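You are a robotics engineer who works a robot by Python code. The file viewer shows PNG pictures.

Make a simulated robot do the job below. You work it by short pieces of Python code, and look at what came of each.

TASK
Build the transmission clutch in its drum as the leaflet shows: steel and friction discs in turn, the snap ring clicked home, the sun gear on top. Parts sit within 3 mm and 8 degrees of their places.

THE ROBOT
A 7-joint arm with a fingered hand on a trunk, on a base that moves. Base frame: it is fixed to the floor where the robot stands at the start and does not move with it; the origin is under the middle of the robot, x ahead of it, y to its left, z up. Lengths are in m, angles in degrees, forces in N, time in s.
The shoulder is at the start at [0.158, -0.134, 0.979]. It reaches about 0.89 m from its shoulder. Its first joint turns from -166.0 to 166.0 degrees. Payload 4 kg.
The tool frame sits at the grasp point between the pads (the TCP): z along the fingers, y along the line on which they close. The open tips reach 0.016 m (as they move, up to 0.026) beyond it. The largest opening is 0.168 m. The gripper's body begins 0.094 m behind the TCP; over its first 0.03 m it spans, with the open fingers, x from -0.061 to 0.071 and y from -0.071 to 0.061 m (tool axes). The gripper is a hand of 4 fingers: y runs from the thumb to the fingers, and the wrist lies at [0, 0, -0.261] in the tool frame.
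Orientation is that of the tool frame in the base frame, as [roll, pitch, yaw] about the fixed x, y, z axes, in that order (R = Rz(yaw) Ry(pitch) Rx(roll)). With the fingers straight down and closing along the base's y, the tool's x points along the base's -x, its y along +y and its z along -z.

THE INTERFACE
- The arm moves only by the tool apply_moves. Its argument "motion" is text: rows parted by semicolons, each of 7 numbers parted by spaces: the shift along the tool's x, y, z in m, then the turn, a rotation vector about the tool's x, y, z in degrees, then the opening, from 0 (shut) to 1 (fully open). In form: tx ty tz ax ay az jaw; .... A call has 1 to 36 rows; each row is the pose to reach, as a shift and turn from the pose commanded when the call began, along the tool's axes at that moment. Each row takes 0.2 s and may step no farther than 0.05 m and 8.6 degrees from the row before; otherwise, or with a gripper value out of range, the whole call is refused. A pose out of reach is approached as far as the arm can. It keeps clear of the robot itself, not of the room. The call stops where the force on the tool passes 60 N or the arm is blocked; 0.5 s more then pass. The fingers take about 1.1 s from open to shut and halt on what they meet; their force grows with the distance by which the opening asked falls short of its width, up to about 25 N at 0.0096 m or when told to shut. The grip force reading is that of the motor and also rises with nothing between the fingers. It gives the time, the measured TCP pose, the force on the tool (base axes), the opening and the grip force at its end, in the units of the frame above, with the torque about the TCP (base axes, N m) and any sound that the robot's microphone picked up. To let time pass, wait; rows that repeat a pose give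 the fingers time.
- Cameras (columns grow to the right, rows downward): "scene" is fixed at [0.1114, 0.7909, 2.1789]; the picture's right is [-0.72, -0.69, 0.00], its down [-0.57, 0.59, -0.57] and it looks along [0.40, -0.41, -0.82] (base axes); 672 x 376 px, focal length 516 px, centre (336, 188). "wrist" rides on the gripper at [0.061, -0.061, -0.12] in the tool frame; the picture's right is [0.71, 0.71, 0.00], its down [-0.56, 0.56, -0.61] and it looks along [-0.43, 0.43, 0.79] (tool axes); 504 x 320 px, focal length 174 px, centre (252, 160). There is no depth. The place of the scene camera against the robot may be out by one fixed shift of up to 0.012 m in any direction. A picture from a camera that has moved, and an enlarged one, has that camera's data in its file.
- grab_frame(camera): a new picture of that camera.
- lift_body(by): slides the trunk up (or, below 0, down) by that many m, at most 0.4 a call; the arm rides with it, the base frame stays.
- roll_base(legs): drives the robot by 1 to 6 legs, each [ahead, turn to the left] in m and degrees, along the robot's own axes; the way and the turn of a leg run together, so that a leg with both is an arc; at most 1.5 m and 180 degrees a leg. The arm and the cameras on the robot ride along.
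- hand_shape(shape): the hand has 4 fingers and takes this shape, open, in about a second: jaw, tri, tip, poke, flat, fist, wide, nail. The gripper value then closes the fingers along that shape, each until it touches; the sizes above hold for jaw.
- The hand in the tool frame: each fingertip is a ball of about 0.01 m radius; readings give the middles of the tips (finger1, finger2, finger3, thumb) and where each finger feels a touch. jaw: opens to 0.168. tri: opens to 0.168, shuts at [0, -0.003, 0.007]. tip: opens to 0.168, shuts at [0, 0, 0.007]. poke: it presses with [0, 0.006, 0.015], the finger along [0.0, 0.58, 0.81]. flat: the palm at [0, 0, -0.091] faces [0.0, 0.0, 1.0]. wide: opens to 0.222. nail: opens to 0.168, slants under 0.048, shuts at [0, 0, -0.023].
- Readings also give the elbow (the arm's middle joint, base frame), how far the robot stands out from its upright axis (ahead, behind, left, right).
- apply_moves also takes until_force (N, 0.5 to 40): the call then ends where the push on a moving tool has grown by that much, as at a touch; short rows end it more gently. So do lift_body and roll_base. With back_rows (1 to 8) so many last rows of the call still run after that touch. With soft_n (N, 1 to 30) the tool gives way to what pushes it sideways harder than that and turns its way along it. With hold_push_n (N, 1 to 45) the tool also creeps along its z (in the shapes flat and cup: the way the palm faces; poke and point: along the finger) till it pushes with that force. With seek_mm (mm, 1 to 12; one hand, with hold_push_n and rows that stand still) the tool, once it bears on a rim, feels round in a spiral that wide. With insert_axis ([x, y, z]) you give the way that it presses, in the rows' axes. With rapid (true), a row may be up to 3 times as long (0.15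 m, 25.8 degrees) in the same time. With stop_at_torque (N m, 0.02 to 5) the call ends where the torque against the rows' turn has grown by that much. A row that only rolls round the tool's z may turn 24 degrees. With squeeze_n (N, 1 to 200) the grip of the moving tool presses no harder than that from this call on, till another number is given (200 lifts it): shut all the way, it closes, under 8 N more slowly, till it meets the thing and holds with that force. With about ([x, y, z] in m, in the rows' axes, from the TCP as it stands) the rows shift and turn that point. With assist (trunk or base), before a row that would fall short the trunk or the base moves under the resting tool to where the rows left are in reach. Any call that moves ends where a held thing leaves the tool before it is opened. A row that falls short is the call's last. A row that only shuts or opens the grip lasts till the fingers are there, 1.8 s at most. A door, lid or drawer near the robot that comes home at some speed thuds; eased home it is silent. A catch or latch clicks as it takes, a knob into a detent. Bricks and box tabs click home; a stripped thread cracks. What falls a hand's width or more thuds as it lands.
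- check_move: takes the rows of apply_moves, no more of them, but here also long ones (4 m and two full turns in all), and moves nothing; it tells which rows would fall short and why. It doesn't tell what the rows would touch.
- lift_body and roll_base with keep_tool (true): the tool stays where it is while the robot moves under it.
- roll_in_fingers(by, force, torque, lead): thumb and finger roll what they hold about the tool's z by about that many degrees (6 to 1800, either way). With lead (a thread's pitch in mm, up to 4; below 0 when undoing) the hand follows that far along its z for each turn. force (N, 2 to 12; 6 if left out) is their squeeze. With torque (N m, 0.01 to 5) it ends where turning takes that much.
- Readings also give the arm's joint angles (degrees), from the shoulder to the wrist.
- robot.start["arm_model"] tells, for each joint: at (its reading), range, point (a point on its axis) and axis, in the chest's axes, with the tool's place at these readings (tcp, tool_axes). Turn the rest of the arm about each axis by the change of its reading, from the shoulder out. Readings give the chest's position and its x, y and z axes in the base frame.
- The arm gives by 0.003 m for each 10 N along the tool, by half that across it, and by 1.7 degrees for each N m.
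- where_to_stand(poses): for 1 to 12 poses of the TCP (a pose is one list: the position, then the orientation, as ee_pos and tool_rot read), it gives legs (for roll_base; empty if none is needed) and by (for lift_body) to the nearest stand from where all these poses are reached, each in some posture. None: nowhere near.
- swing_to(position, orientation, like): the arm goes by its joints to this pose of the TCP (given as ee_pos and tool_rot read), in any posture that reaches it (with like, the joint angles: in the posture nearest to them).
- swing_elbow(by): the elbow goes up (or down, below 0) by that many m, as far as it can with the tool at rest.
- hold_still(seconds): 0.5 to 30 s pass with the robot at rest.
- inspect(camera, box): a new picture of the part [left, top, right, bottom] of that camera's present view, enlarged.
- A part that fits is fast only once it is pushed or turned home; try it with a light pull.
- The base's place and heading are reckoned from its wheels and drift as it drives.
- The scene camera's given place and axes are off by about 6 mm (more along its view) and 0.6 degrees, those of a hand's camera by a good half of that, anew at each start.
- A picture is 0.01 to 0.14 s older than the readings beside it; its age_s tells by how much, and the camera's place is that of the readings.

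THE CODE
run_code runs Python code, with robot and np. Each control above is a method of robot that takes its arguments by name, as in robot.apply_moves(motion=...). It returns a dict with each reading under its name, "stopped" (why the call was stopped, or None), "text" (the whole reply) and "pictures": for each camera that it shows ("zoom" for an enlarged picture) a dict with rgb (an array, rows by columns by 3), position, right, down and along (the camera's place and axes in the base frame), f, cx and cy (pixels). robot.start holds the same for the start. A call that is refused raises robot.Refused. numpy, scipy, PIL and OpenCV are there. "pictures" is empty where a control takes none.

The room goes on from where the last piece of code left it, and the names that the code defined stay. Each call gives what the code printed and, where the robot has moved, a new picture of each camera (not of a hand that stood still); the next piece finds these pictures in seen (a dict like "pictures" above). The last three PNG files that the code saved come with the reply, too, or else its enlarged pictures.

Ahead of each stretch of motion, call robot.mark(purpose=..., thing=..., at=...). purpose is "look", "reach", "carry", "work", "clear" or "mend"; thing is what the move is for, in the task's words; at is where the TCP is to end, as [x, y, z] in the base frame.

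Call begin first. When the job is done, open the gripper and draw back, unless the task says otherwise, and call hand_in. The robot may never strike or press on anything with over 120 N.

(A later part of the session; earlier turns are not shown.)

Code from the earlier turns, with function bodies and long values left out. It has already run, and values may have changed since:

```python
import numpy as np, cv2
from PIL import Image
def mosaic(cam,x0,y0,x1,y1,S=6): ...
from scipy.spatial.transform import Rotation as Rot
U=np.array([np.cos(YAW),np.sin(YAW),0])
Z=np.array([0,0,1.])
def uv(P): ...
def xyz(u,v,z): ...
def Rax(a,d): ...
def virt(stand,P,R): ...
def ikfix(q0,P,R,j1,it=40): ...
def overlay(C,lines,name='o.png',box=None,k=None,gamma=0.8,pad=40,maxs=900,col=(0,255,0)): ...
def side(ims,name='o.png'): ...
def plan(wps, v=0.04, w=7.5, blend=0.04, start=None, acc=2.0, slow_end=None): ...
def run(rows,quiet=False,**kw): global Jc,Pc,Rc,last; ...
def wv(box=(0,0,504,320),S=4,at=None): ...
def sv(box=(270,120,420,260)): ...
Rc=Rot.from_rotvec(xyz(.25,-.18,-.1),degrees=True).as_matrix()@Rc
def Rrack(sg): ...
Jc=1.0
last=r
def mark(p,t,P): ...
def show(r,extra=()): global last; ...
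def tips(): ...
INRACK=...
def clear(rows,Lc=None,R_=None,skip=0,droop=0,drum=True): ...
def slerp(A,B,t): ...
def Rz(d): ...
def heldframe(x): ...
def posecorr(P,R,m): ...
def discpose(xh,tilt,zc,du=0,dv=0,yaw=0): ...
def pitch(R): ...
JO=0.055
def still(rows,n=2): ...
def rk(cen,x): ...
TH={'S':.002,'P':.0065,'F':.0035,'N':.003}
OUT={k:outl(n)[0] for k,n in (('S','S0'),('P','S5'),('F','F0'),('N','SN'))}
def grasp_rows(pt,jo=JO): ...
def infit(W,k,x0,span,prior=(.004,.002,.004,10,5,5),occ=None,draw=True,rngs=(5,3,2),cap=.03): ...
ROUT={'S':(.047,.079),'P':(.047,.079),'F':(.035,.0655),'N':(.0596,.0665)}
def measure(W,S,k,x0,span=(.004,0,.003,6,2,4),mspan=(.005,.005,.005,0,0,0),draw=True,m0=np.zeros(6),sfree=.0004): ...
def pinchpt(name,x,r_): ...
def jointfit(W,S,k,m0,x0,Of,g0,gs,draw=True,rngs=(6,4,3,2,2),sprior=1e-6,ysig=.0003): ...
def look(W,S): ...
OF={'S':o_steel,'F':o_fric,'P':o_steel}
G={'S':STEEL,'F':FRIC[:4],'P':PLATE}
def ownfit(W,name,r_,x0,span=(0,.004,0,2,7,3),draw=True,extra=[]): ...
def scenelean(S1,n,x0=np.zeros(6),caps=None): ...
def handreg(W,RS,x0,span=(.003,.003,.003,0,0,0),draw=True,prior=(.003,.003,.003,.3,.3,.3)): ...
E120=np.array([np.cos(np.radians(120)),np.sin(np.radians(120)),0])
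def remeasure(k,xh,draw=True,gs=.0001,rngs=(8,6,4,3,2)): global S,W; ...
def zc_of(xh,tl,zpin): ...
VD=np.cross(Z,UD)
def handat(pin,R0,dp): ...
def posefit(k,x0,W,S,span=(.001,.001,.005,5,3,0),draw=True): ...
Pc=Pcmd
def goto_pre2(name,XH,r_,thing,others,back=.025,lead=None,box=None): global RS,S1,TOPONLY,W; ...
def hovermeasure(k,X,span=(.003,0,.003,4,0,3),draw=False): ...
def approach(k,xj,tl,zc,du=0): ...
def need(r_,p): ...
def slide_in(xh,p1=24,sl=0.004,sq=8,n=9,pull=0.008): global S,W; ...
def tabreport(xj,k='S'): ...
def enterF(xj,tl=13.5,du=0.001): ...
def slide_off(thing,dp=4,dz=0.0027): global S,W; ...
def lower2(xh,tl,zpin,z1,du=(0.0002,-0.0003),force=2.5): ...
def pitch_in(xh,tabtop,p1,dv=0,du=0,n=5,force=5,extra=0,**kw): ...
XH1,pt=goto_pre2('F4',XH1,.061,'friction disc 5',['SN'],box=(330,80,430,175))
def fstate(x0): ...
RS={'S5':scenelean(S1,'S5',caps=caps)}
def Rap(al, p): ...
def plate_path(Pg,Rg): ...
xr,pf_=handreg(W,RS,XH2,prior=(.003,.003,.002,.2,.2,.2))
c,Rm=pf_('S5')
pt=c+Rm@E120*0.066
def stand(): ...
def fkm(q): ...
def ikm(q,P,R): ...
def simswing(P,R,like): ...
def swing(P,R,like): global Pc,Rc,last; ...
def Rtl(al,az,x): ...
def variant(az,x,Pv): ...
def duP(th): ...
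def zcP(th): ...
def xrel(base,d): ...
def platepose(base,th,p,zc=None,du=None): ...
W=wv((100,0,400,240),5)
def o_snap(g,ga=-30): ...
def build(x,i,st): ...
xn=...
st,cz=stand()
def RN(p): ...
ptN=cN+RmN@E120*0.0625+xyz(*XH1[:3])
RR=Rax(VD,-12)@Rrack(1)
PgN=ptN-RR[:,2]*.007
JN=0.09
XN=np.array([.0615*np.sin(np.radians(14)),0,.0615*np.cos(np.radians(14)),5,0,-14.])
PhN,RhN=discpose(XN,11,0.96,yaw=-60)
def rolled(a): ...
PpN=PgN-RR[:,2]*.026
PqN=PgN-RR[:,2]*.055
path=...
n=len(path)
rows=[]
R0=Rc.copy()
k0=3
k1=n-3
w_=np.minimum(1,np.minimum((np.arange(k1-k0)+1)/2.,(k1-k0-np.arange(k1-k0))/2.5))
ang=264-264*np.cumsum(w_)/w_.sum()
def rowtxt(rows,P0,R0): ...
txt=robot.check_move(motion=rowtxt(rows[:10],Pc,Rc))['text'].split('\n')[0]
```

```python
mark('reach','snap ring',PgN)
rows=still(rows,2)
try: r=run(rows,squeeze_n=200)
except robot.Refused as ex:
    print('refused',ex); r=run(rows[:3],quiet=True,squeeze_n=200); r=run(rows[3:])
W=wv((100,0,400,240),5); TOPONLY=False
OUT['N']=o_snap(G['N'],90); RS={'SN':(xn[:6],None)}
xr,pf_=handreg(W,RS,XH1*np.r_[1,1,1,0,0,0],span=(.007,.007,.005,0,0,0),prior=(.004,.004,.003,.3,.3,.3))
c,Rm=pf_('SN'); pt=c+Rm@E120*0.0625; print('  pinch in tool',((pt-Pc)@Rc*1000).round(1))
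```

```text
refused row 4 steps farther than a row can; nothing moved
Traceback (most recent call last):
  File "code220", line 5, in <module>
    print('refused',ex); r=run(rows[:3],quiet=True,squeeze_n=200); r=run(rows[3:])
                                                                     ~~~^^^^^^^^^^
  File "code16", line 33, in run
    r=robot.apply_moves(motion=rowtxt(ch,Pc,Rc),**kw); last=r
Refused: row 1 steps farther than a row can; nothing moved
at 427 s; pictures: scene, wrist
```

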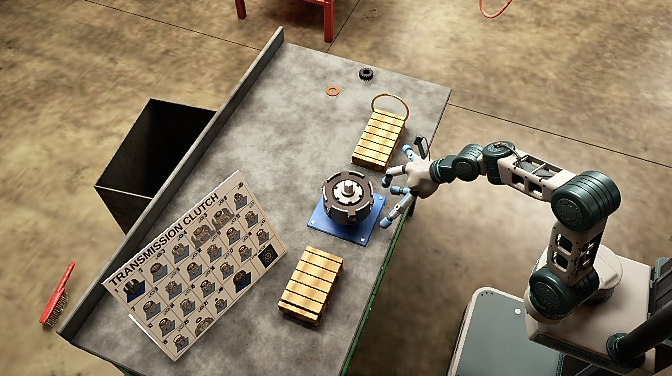

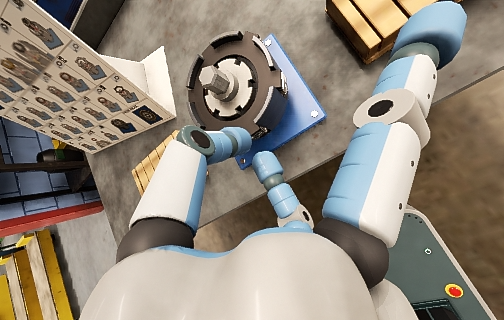

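```python
r=run(rows[3:]+[rows[-1]],rapid=True)
W=wv((100,0,400,240),5); TOPONLY=False
OUT['N']=o_snap(G['N'],90); RS={'SN':(xn[:6],None)}
xr,pf_=handreg(W,RS,XH1*np.r_[1,1,1,0,0,0],span=(.007,.007,.005,0,0,0),prior=(.004,.004,.003,.3,.3,.3))
c,Rm=pf_('SN'); pt=c+Rm@E120*0.0625; print('  pinch in tool',((pt-Pc)@Rc*1000).round(1))
```

```text
F [-0.2 -0.2  0. ] T [-0.03  0.    0.02] w 0.0149 g 0.1 q [-7, 68, 53, 52, -50, 39, -107]
   cam-tcp [ 0.6432 -0.5072  0.9677] err mm [3.3 0.7 0.3] deg [ 0.33 -0.43  0.6 ]
  hand  n=117/117 med=0.56 inl=0.90; [0.  2.5 3.9] [ 0.23 -0.01 -0.49]
  pinch in tool [-4.5 -0.  30.4]
at 431 s; pictures: scene, wrist, o.png
```

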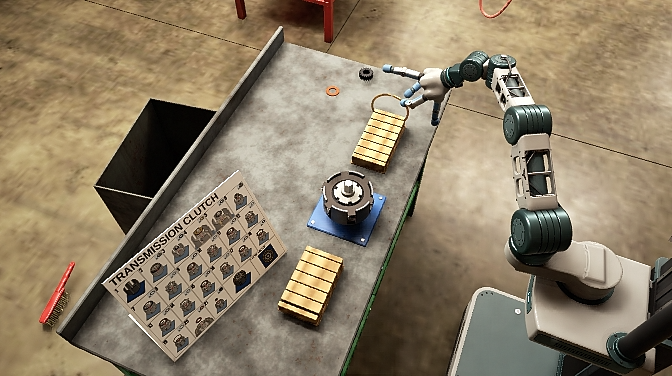

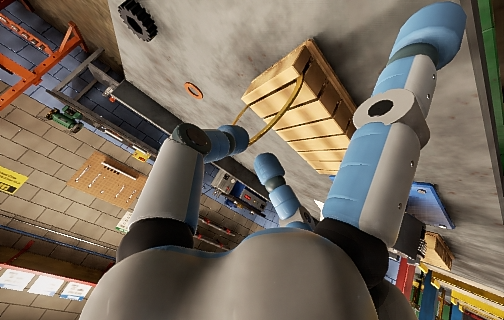

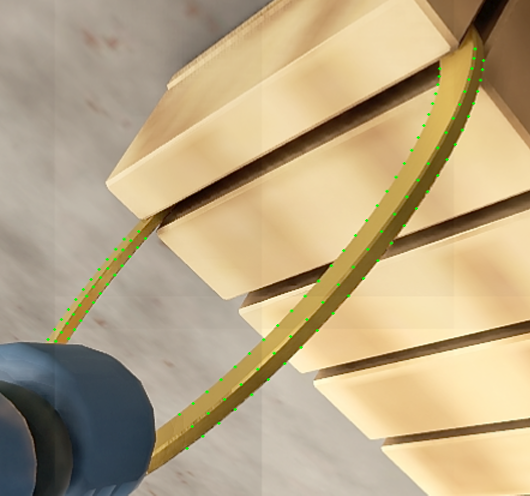

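```python
rowsG,Pg=grasp_rows(pt,JN)
r=run(still(rowsG,2)); tips()
W=wv((100,0,400,240),5); S1=sv((360,70,440,140))
xr2,pf_=handreg(W,RS,xr,span=(.003,.003,.003,0,0,0),prior=(.004,.004,.003,.3,.3,.3),draw=False)
c,Rm=pf_('SN'); ft=np.array(last['fingertips']); mid_=Pc+Rc@((ft[1]+ft[3])/2)
print('tip radius from the ring centre %.1f'%(np.linalg.norm(((mid_-c)@Rm)[:2])*1000),'normal %.1f'%((mid_-c)@Rm[:,2]*1000))
# the same in the scene picture
cN,RmN=rk(INRACK['SN'][0],xn); sh=cN-c
def ballpts(C,p,r_): 
    d=p-C['position'];d/=np.linalg.norm(d);e1=np.cross(d,Z);e1/=np.linalg.norm(e1);e2=np.cross(d,e1);a=np.linspace(0,2*np.pi,40);return p+r_*(np.outer(np.cos(a),e1)+np.outer(np.sin(a),e2))
Ls=[ballpts(S1,Pc+Rc@ft[i]+sh,.0105) for i in range(4)]
On=OUT['N'];Lw=[c+On[:,:2]@Rm[:,:2].T]+[ballpts(W,Pc+Rc@ft[i],.0105) for i in (1,3)]
side([overlay(S1,Ls+[cN+On[:,:2]@RmN[:,:2].T],None,box=[0,0,480,420],k=2.0),overlay(W,Lw,None,k=1.1,pad=40)])
```

```text
F [ 0.2  0.  -0.1] T [-0.    0.02  0.  ] w 0.0149 g 0.0 q [-5, 64, 56, 50, -48, 38, -107]
   cam-tcp [ 0.663  -0.5072  0.953 ] err mm [ 4.2  0.6 -0. ] deg [ 0.22 -0.36  0.44]
   tips [0.0001, 0.017, 0.0075] [0.0007, -0.0179, 0.0056]
  hand  n=172/172 med=0.49 inl=0.90; [1.5 3.6 3.9] [ 0.35  1.18 -0.59]
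tip radius from the ring centre 63.6 normal 1.6
at 432 s; pictures: scene, wrist, o.png
```

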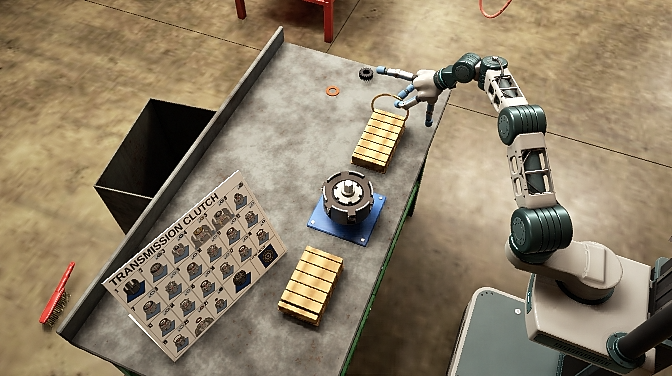

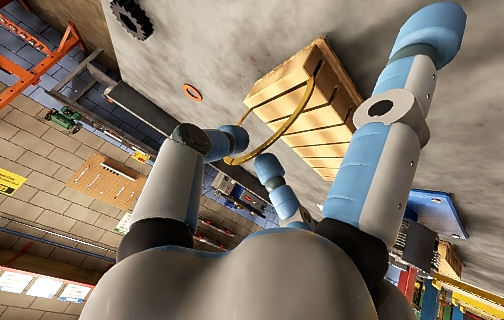

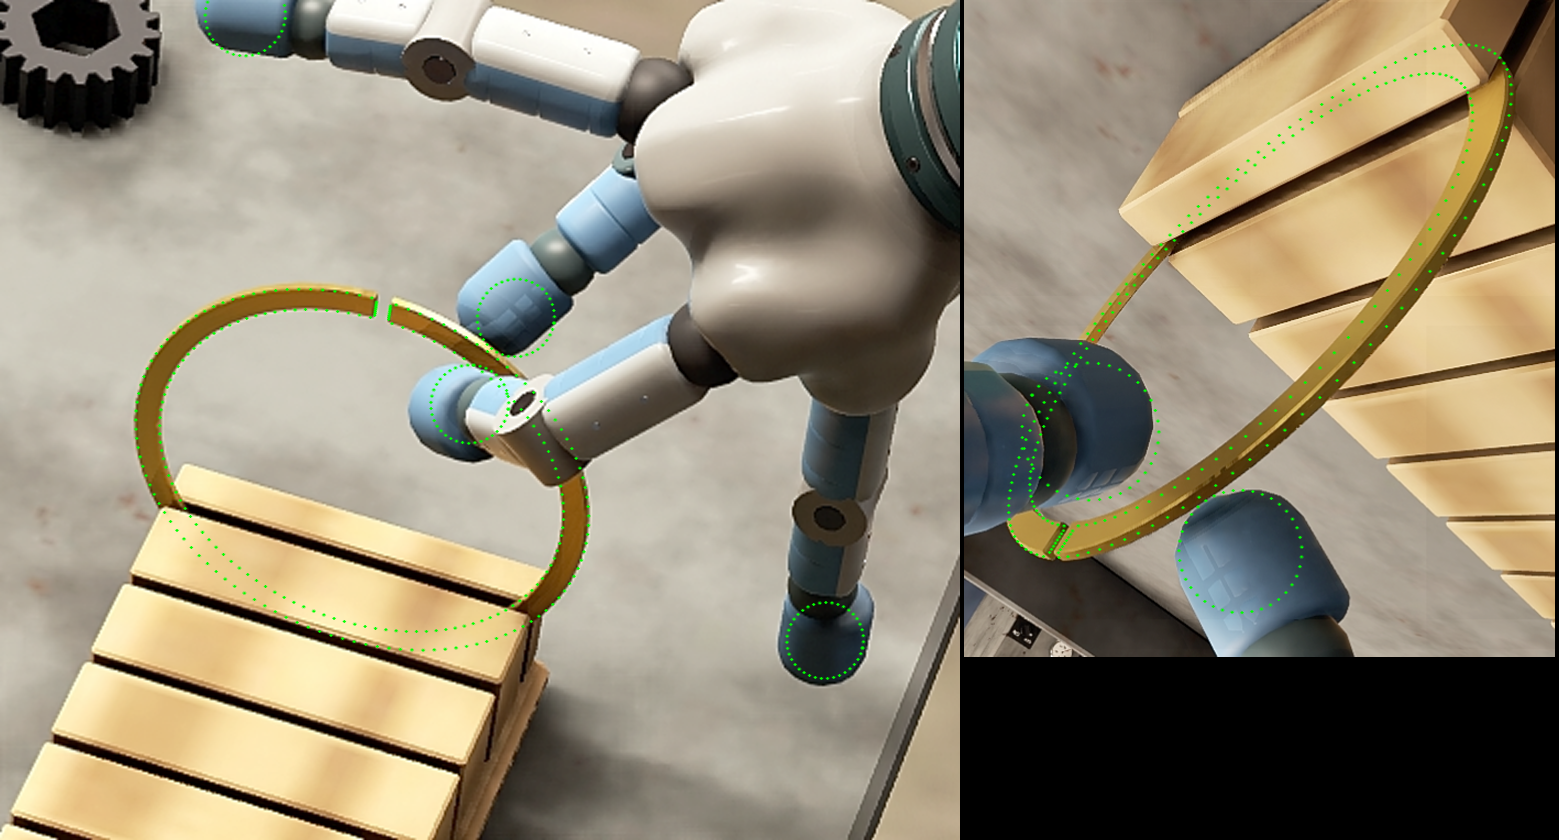

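```python
d=mid_-c; dn=(d@Rm[:,2])*Rm[:,2]; rad=d-dn; rad/=np.linalg.norm(rad)
Pg=Pc-rad*0.0012-dn*0.8
PhN,RhN=discpose(XN,11,0.962,yaw=-60)
u0,v0,z0=uv(Pg)
wps=[(Pg+Z*.048,Rc,0),(xyz(.635,v0+.07,1.05),slerp(Rc,RhN,.3),0),(xyz(.64,-.25,1.05),slerp(Rc,RhN,.8),0),(xyz(uv(PhN)[0],-.075,1.035),RhN,0),(PhN,RhN,0)]
rowsC=plan(wps,v=0.03,w=6.5,blend=[.012,.04,.05,.02],start=(Pg,Rc,0),acc=3,slow_end=3)
sv_=INRACK.pop('SN'); clear(rowsC[:-3],0.062,0.07,skip=4,droop=10); INRACK['SN']=sv_
txt=robot.check_move(motion=rowtxt(rowsC,Pc,Rc))['text'].split('\n')[0]; print(txt)
r=run([(Pg,Rc,JN),(Pg,Rc,0)]); tips()
W=wv((100,0,400,240),5)
OUT['N']=o_snap(G['N'],-30)
xa,L=infit(W,'N',XN*np.r_[1,1,1,0,1,1],[.003,0,.003,2,0,3],prior=(.004,.001,.004,3,3,4),occ=lambda a:(Pc+a@Rc.T)[:,2]>0.864)
print('pinch radius',np.hypot(xa[0],xa[2]+.007-r['touch'][1][2]))
```

```text
clear hand 36@19 disc 39@19 rows 20
every row is in reach
F [0.7 0.2 0.5] T [ 0.01 -0.03 -0.01] w 0.0005 g 25.4 q [-5, 64, 56, 50, -48, 38, -107] | touch: [None, [-0.0008, 0.0013, 0.0027], None, [-0.0009, -0.0008, 0.0032]]
   cam-tcp [ 0.6644 -0.5056  0.9505] err mm [ 5.   0.9 -1.5] deg [ 0.19 -0.33  0.52]
   tips [-0.0003, 0.0071, 0.0061] [-0.0005, -0.0073, 0.0045]
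  infit  n=123/123 med=0.49 inl=0.95; [15.   0.1 56.6] [  0.7    0.76 -14.  ]
pinch radius 0.06273790000933971
at 434 s; pictures: scene, wrist, o.png
```

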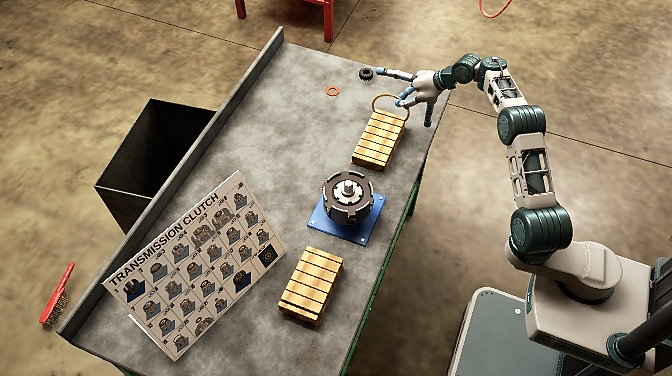

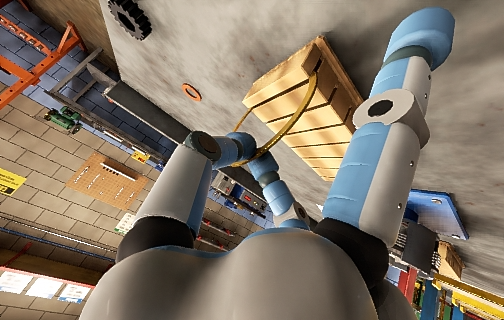

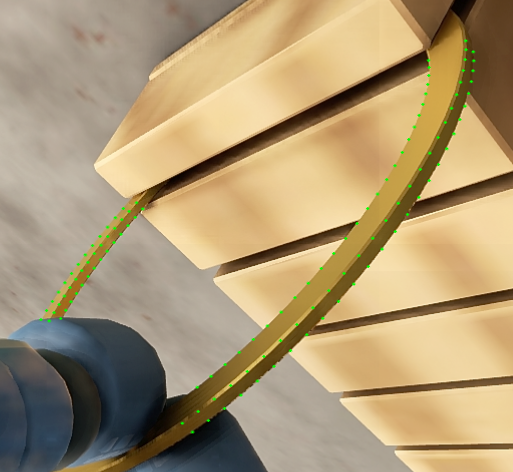

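```python
W=wv((100,0,400,240),5); S=sv(); 
print(uv(Pc),pitch(Rc),Jc); print(xa, XN, G['N'], ROUT['N'], TOPONLY, INRACK)
r=robot.grab_frame(camera='scene'); Image.fromarray(r['pictures']['scene']['rgb']).resize((1344,752)).save('a.png')
Image.fromarray(W['rgb']).resize((1000,800)).save('b.png')
for p,R,j in rowsC: print(uv(p).round(3), round(pitch(R),1))
```

```text
[ 0.6595 -0.5065  0.952 ] 48.00000000000001 0
[  0.015    0.0001   0.0566   0.7035   0.7553 -13.9982] [  0.0149   0.       0.0597   5.       0.     -14.    ] [0.0667, 0.0595, 0.002] (0.0595, 0.0667) False {'SN': (array([ 0.6947, -0.5078,  0.89  ]), 0.0665)}
[ 0.659 -0.507  0.96 ] 48.0
[ 0.659 -0.507  0.977] 48.0
[ 0.658 -0.503  1.001] 48.0
[ 0.652 -0.486  1.015] 47.5
[ 0.646 -0.468  1.027] 46.3
[ 0.64  -0.45   1.039] 44.4
[ 0.637 -0.429  1.047] 42.0
[ 0.636 -0.404  1.05 ] 39.0
[ 0.637 -0.376  1.05 ] 35.7
[ 0.637 -0.348  1.05 ] 32.1
[ 0.638 -0.32   1.05 ] 28.2
[ 0.639 -0.292  1.05 ] 24.1
[ 0.64  -0.263  1.049] 20.2
[ 0.642 -0.234  1.048] 17.0
[ 0.644 -0.205  1.046] 14.6
[ 0.647 -0.176  1.044] 12.6
[ 0.649 -0.148  1.041] 10.7
[ 0.652 -0.119  1.039] 8.7
[ 0.654 -0.09   1.036] 6.7
[ 0.656 -0.071  1.017] 5.7
[ 0.656 -0.065  0.996] 5.7
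[ 0.656 -0.062  0.981] 5.7
[ 0.656 -0.06   0.974] 5.7
at 434 s; pictures: a.png, b.png
```

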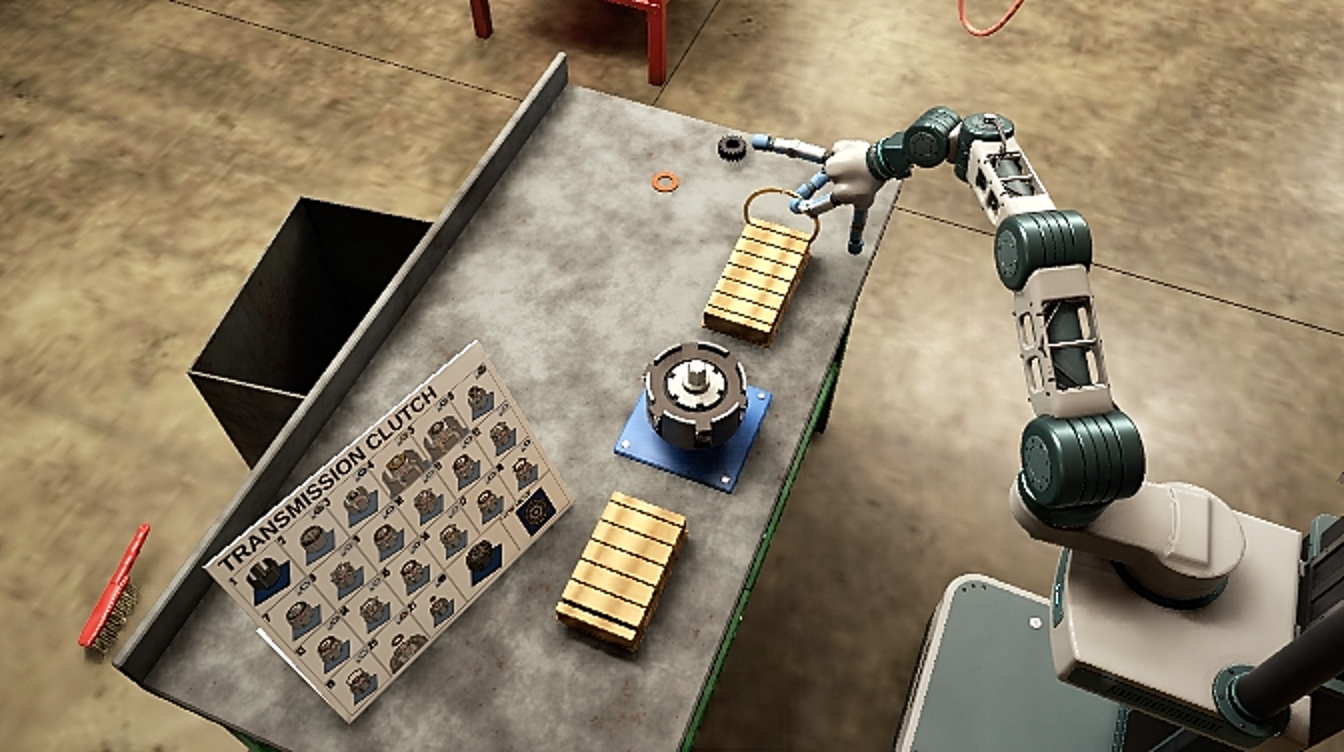

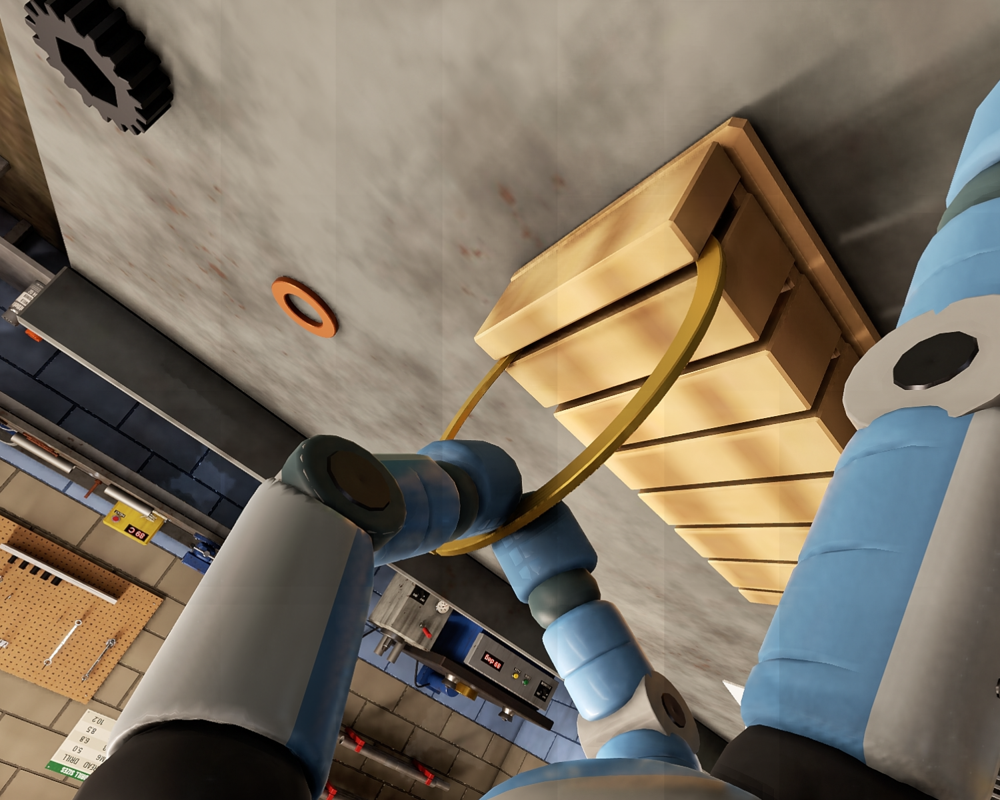

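```python
P0=Pc.copy(); Pn=Pc-Rc[:,2]*0.003
mark('reach','snap ring',Pn)
r=run([(P0,Rc,0.045),(Pn,Rc,0.045),(Pn,Rc,0.0)],quiet=True); show(r); tips(); print(r['touch'])
W=wv((100,0,400,240),5)
xa2,L=infit(W,'N',np.r_[0.015,0.0001,0.0596,0.7,0.8,-14],(.003,0,.003,2,2,0))
```

```text
F [-0.2  0.4  0.2] T [0.03 0.02 0.  ] w 0.0002 g 24.9 q [-5, 64, 56, 50, -48, 38, -107] | touch: [None, [0.0002, 0.0022, 0.0057], None, [0.0003, -0.001, 0.0049]]
   tips [-0.0003, 0.0079, 0.0067] [0.0005, -0.007, 0.0052]
[None, [0.0002, 0.0022, 0.0057], None, [0.0003, -0.001, 0.0049]]
  infit  n=151/234 med=0.85 inl=0.68; [13.9  0.9 60.4] [ -0.65  -0.77 -14.  ]
at 436 s; pictures: scene, wrist, o.png
```

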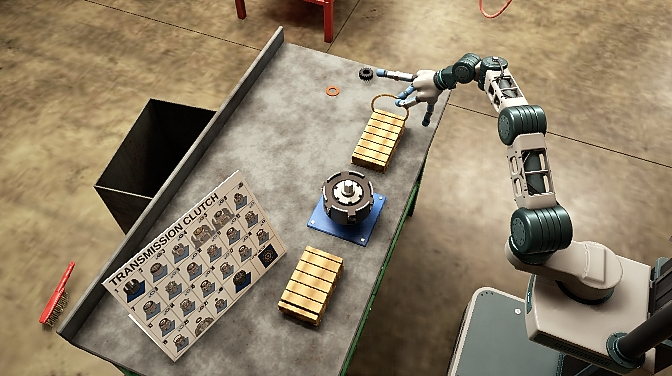

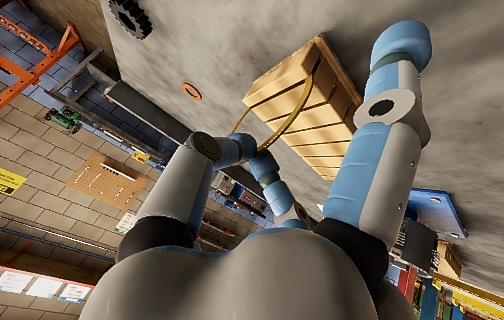

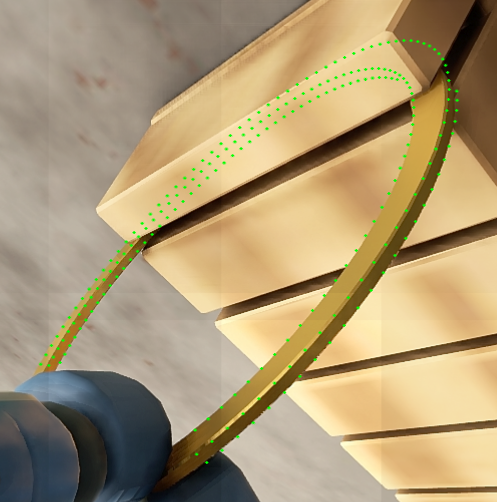

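```python
d=Pc-P0
rowsC2=[(p+d*max(0,min(1,(6-i)/3)),R,j) for i,(p,R,j) in enumerate(rowsC)]
ck=robot.check_move(motion=rowtxt(still(rowsC2,3),Pc,Rc))['text'].split('\n')[0]; print(ck)
if 'every row is in reach' in ck:
    INRACK.pop('SN',None)
    mark('carry','snap ring',rowsC2[-1][0]); r=run(still(rowsC2,3)); tips()
    W=wv((100,0,400,240),5); S=sv(); look(W,S)
```

```text
every row is in reach
F [ 0.1  0.1 -1. ] T [0.01 0.01 0.02] w 0.0008 g 24.9 q [-86, 67, 66, 70, 68, -14, -136] | touch: [None, [0.0, 0.0026, 0.0058], None, [0.0006, -0.0004, 0.0055]]
   cam-tcp [ 0.6543 -0.0601  0.9732] err mm [-1.5 -0.1 -1.2] deg [ 0.01 -0.3   0.59]
   tips [-0.0003, 0.0079, 0.0067] [0.0005, -0.007, 0.0052]
at 441 s; pictures: scene, wrist, o.png
```

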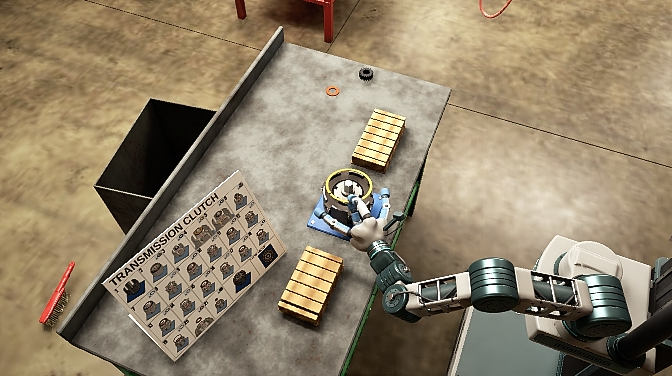

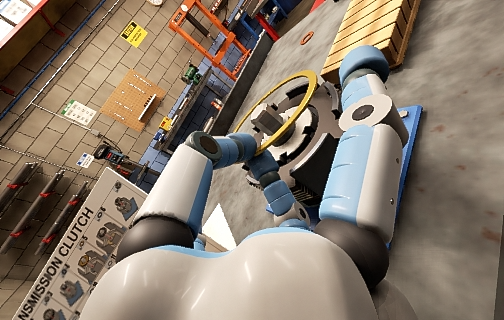

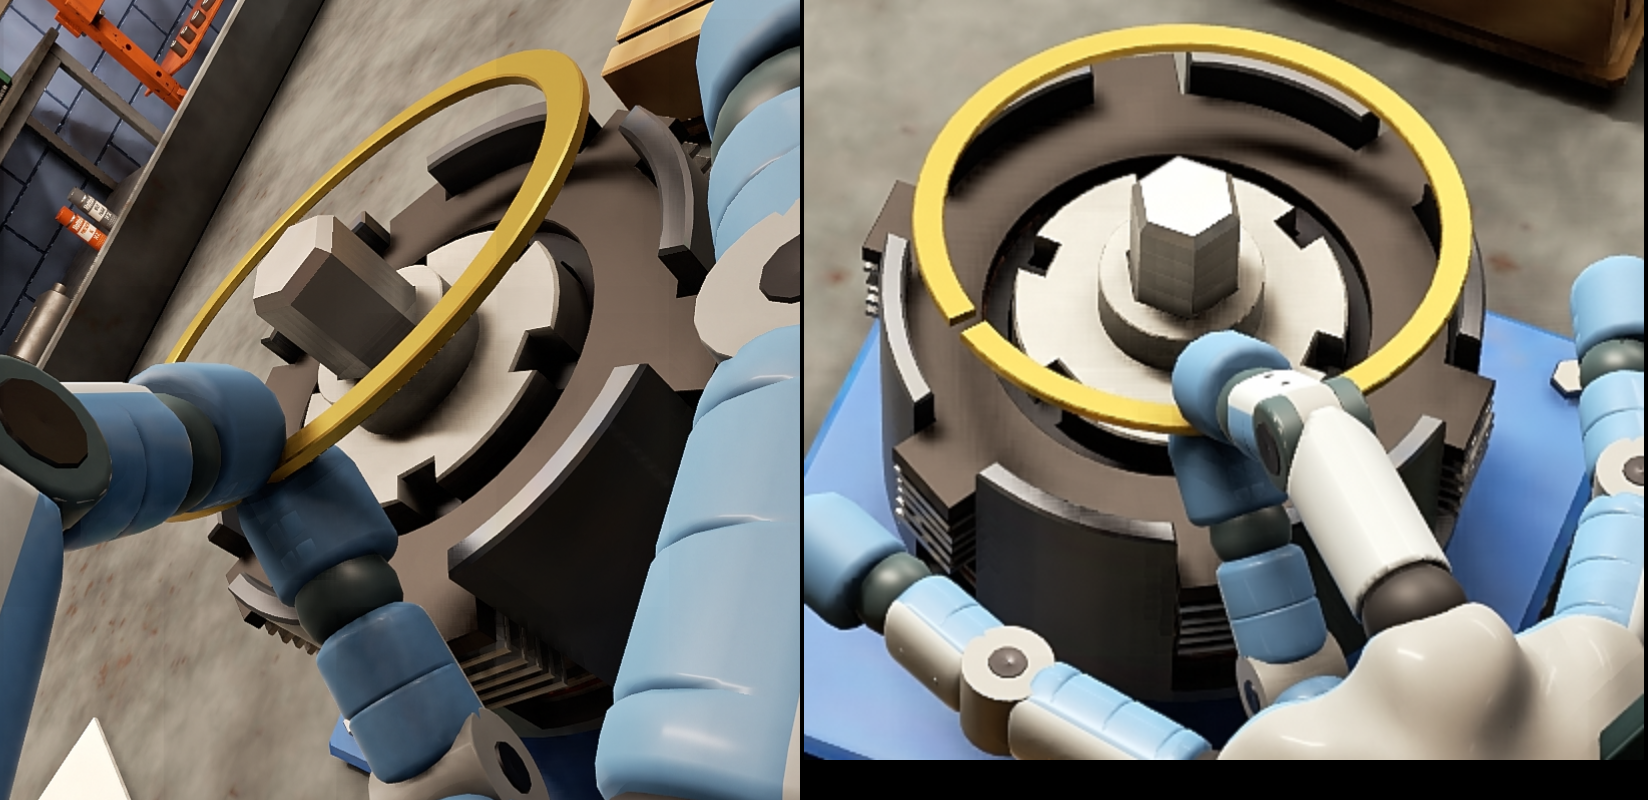

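```python
TOPONLY=True
x0=np.r_[0.0139,0.0005,0.0604,5,0,-14]
m,xh,s=measure(W,S,'N',x0,span=(.003,0,.003,5,2,0),draw=True,sfree=.002)
```

```text
drumreg n=136 med=0.52 inl=0.81 [-2.   1.5 -1.9] [0.36 0.03 0.14]
  scene only  n=214/226 med=0.37 inl=1.00; [15.8  0.5 59.8] [  1.78   1.24 -11.18]
  both  n=159/159 med=0.57 inl=0.95; n=212/225 med=0.39 inl=1.00; [15.2  0.8 60.8] [ 1.83  1.03 -5.14] scene shift [-1.   0.1]
   centre (-1.0,0.2) z 0.9617 tilt 8.1 roll -3.2 yaw -51.36
at 441 s; pictures: o.png
```

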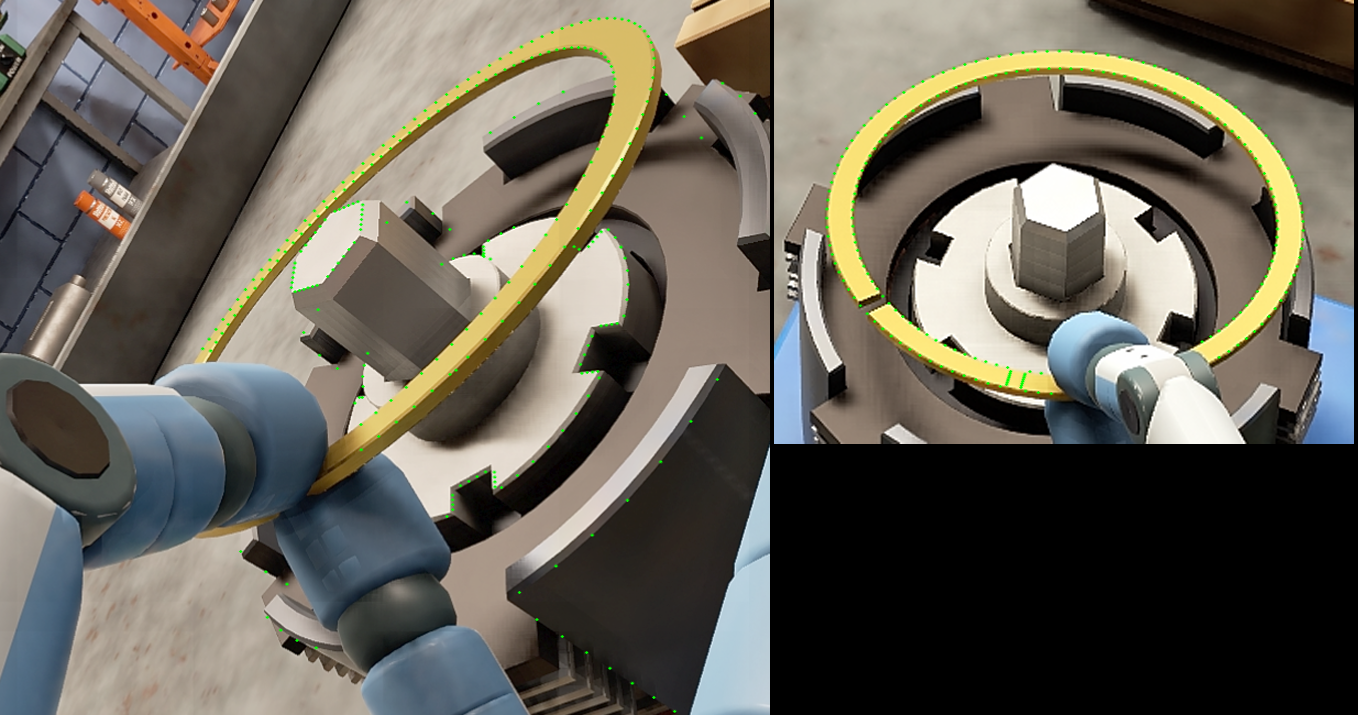

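```python
P,R=posecorr(Pc,Rc,m); c_,Rm_=heldframe(xh); cw=P+R@c_+xyz(xh[6],xh[7],0); Rw=R@Rm_
def ray(C,px):
    d=C['along']+C['right']*(px[0]-C['cx'])/C['f']+C['down']*(px[1]-C['cy'])/C['f']; return d/np.linalg.norm(d)
def hit(C,px,c0,n): d=ray(C,px); return C['position']+d*((c0-C['position'])@n)/(d@n)
px=(280+(962-804)/2,280+320/2)
g=hit(S,px,cw+Rw[:,2]*.00125,Rw[:,2]); e=uv(g-cw); print('gap',np.degrees(np.arctan2(e[1],e[0])),np.linalg.norm(e))
pin=P+R[:,2]*.007; e=uv(pin-cw); print('pinch az',np.degrees(np.arctan2(e[1],e[0])),np.linalg.norm(e))
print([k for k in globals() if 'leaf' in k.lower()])
import glob; print(glob.glob('*.png'))
Ls=mosaic('scene',95,160,300,370,S=6); Image.fromarray(Ls['rgb']).save('leaf.png')
```

```text
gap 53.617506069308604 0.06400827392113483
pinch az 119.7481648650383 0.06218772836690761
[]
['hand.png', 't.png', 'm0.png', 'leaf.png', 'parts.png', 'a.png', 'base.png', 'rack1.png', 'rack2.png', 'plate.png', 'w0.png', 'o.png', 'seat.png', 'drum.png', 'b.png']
at 441 s; pictures: leaf.png
```

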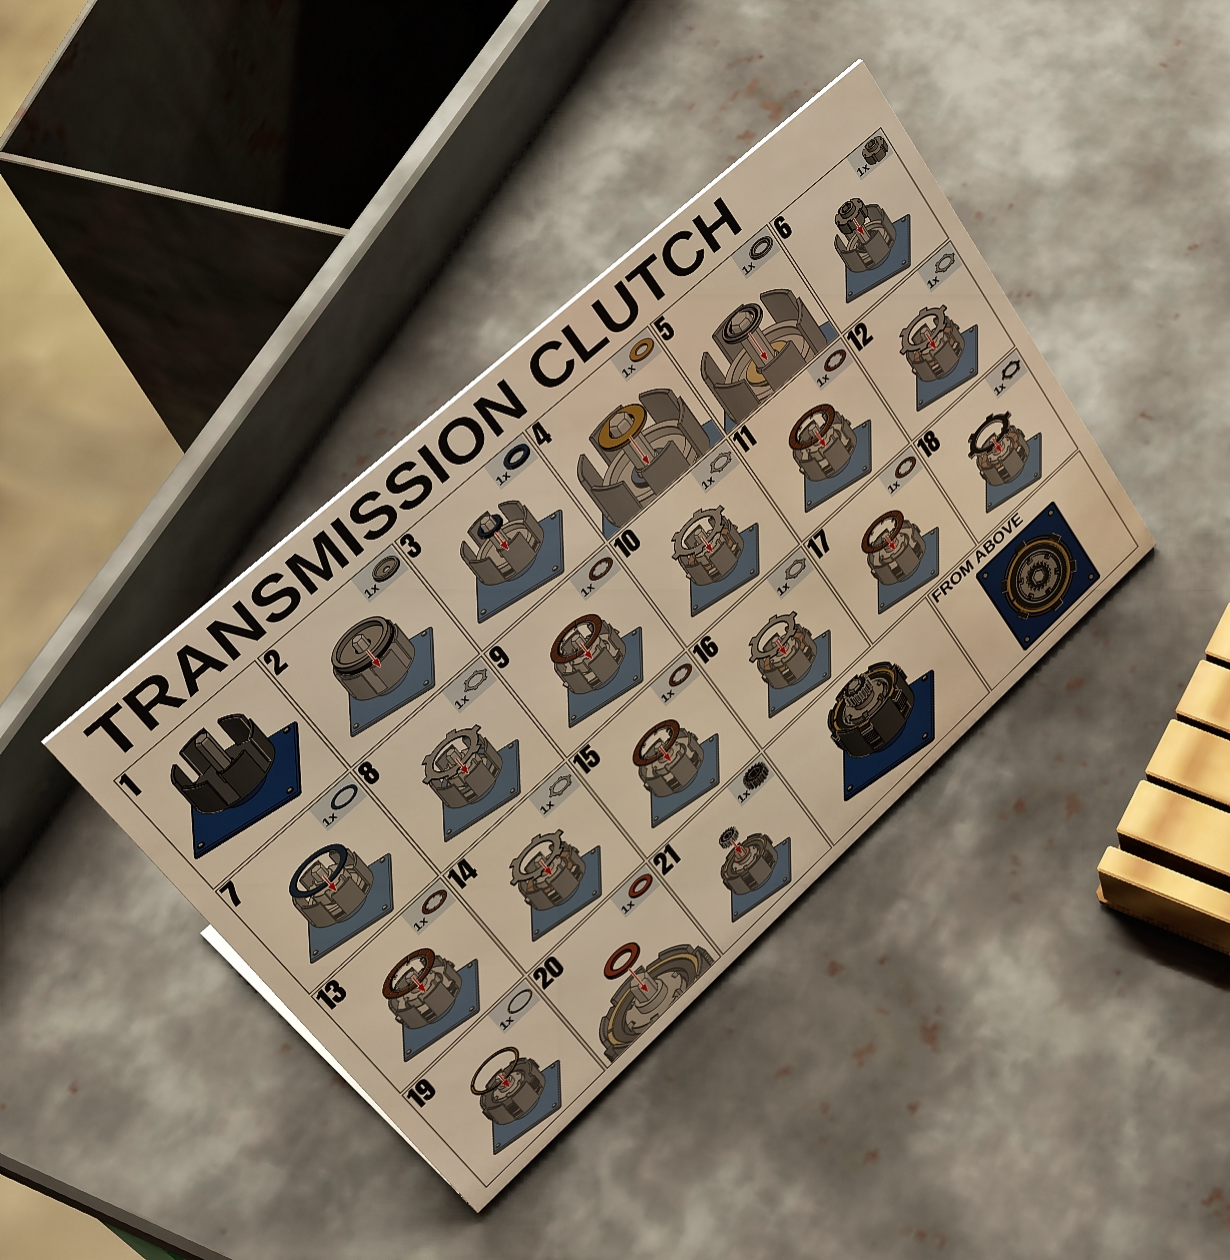

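```python
acc=np.mean([mosaic('scene',95,160,300,370,S=6)['rgb'].astype(float) for _ in range(2)],0).astype(np.uint8)
src=np.float32([[42,742],[860,60],[1155,549],[478,1212]]); Wd,Hd=4200,2900
Hm=cv2.getPerspectiveTransform(src,np.float32([[0,0],[Wd,0],[Wd,Hd],[0,Hd]]))
Lr=cv2.warpPerspective(acc,Hm,(Wd,Hd),flags=cv2.INTER_CUBIC)
g_=lambda a:(255*np.clip(a/170,0,1)**.7).astype(np.uint8)
Image.fromarray(g_(Lr[2150:2850,2100:4150])).save('a.png')
Image.fromarray(g_(Lr[2150:2850,50:2100])).save('b.png')
```

```text
at 441 s; pictures: none, as the robot has not moved
```

View a.png

```text
The path a.png is not an absolute path, it should start with `/`. Maybe you meant /a.png?
```

```python
Image.fromarray(g_(Lr[2150:2850,2100:4150])).save('l1.png')
Image.fromarray(g_(Lr[2150:2850,50:2100])).save('l2.png')
```

```text
at 441 s; pictures: none, as the robot has not moved
```

```python
import os; print(os.getcwd())
Image.fromarray(g_(Lr[2150:2850,2700:4150])).save('l1.png')
Image.fromarray(g_(Lr[2150:2850,50:1450])).save('l2.png')
```

```text
/workdir/runs/start0
at 441 s; pictures: l1.png, l2.png
```

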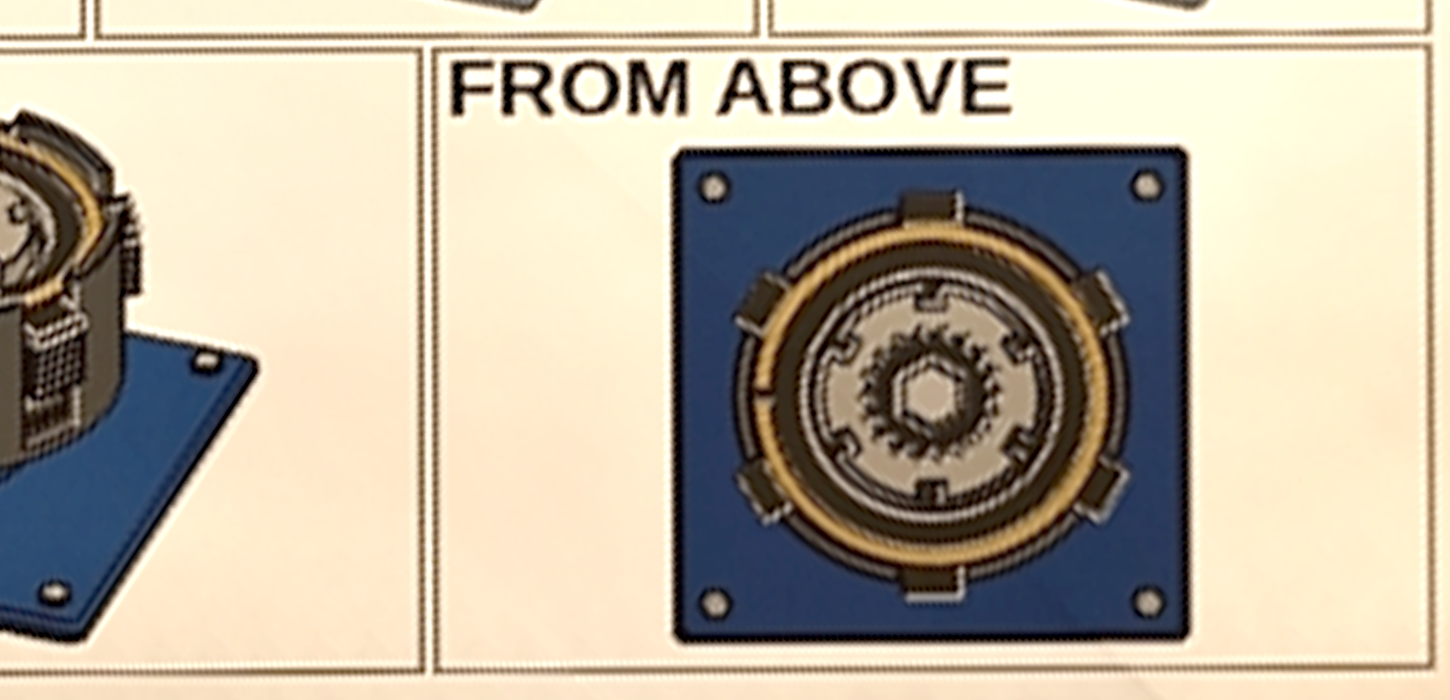

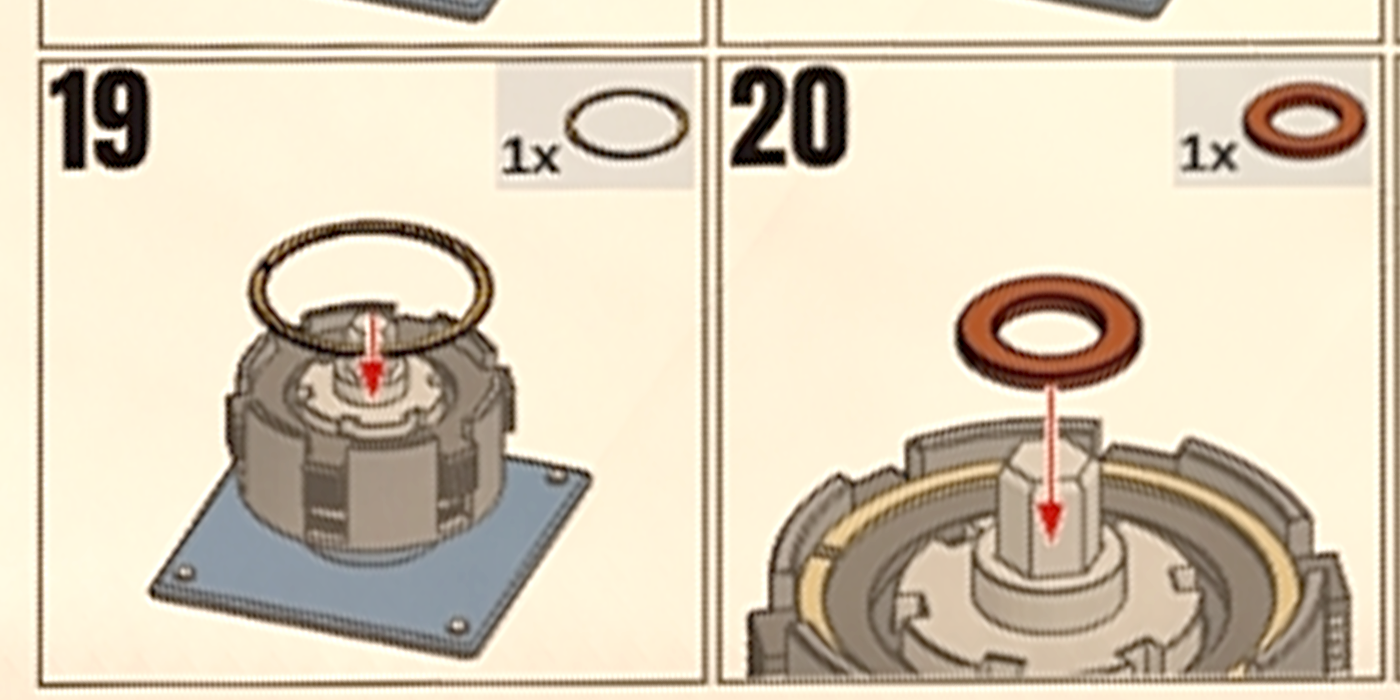

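```python
OF['N']=lambda g:o_snap(g,-66); OUT['N']=OF['N'](G['N'])
xh=xh[:6].copy(); xh[5]=-14
xj,s=jointfit(W,S,'N',m,xh,OF['N'],G['N'],[.0005,.0005,.0003],sprior=.001,ysig=.002,draw=True)
print(xj)
```

```text
joint  n=161/161 med=0.56 inl=0.96; n=225/225 med=0.38 inl=1.00; n=150/156 med=0.66 inl=0.83; n=197/199 med=0.52 inl=0.85;
   m [-2.1  1.4 -2. ] [ 0.35 -0.19  0.13] held [15.4  0.5 60. ] [  1.84   0.98 -15.76] rest [-0.27  0.03  2.5   0.   66.48 59.23  0.01]
    centre (-1.8,0.6) z 0.9622 tilt 8.4 roll -1.8 yaw -61.87
[ -0.0021   0.0014  -0.002    0.3527  -0.1871   0.1326   0.0154   0.0005   0.06     1.8352   0.9755 -15.7574  -0.0003   0.       0.0025   0.       0.0665
   0.0592   0.    ]
at 441 s; pictures: o.png
```

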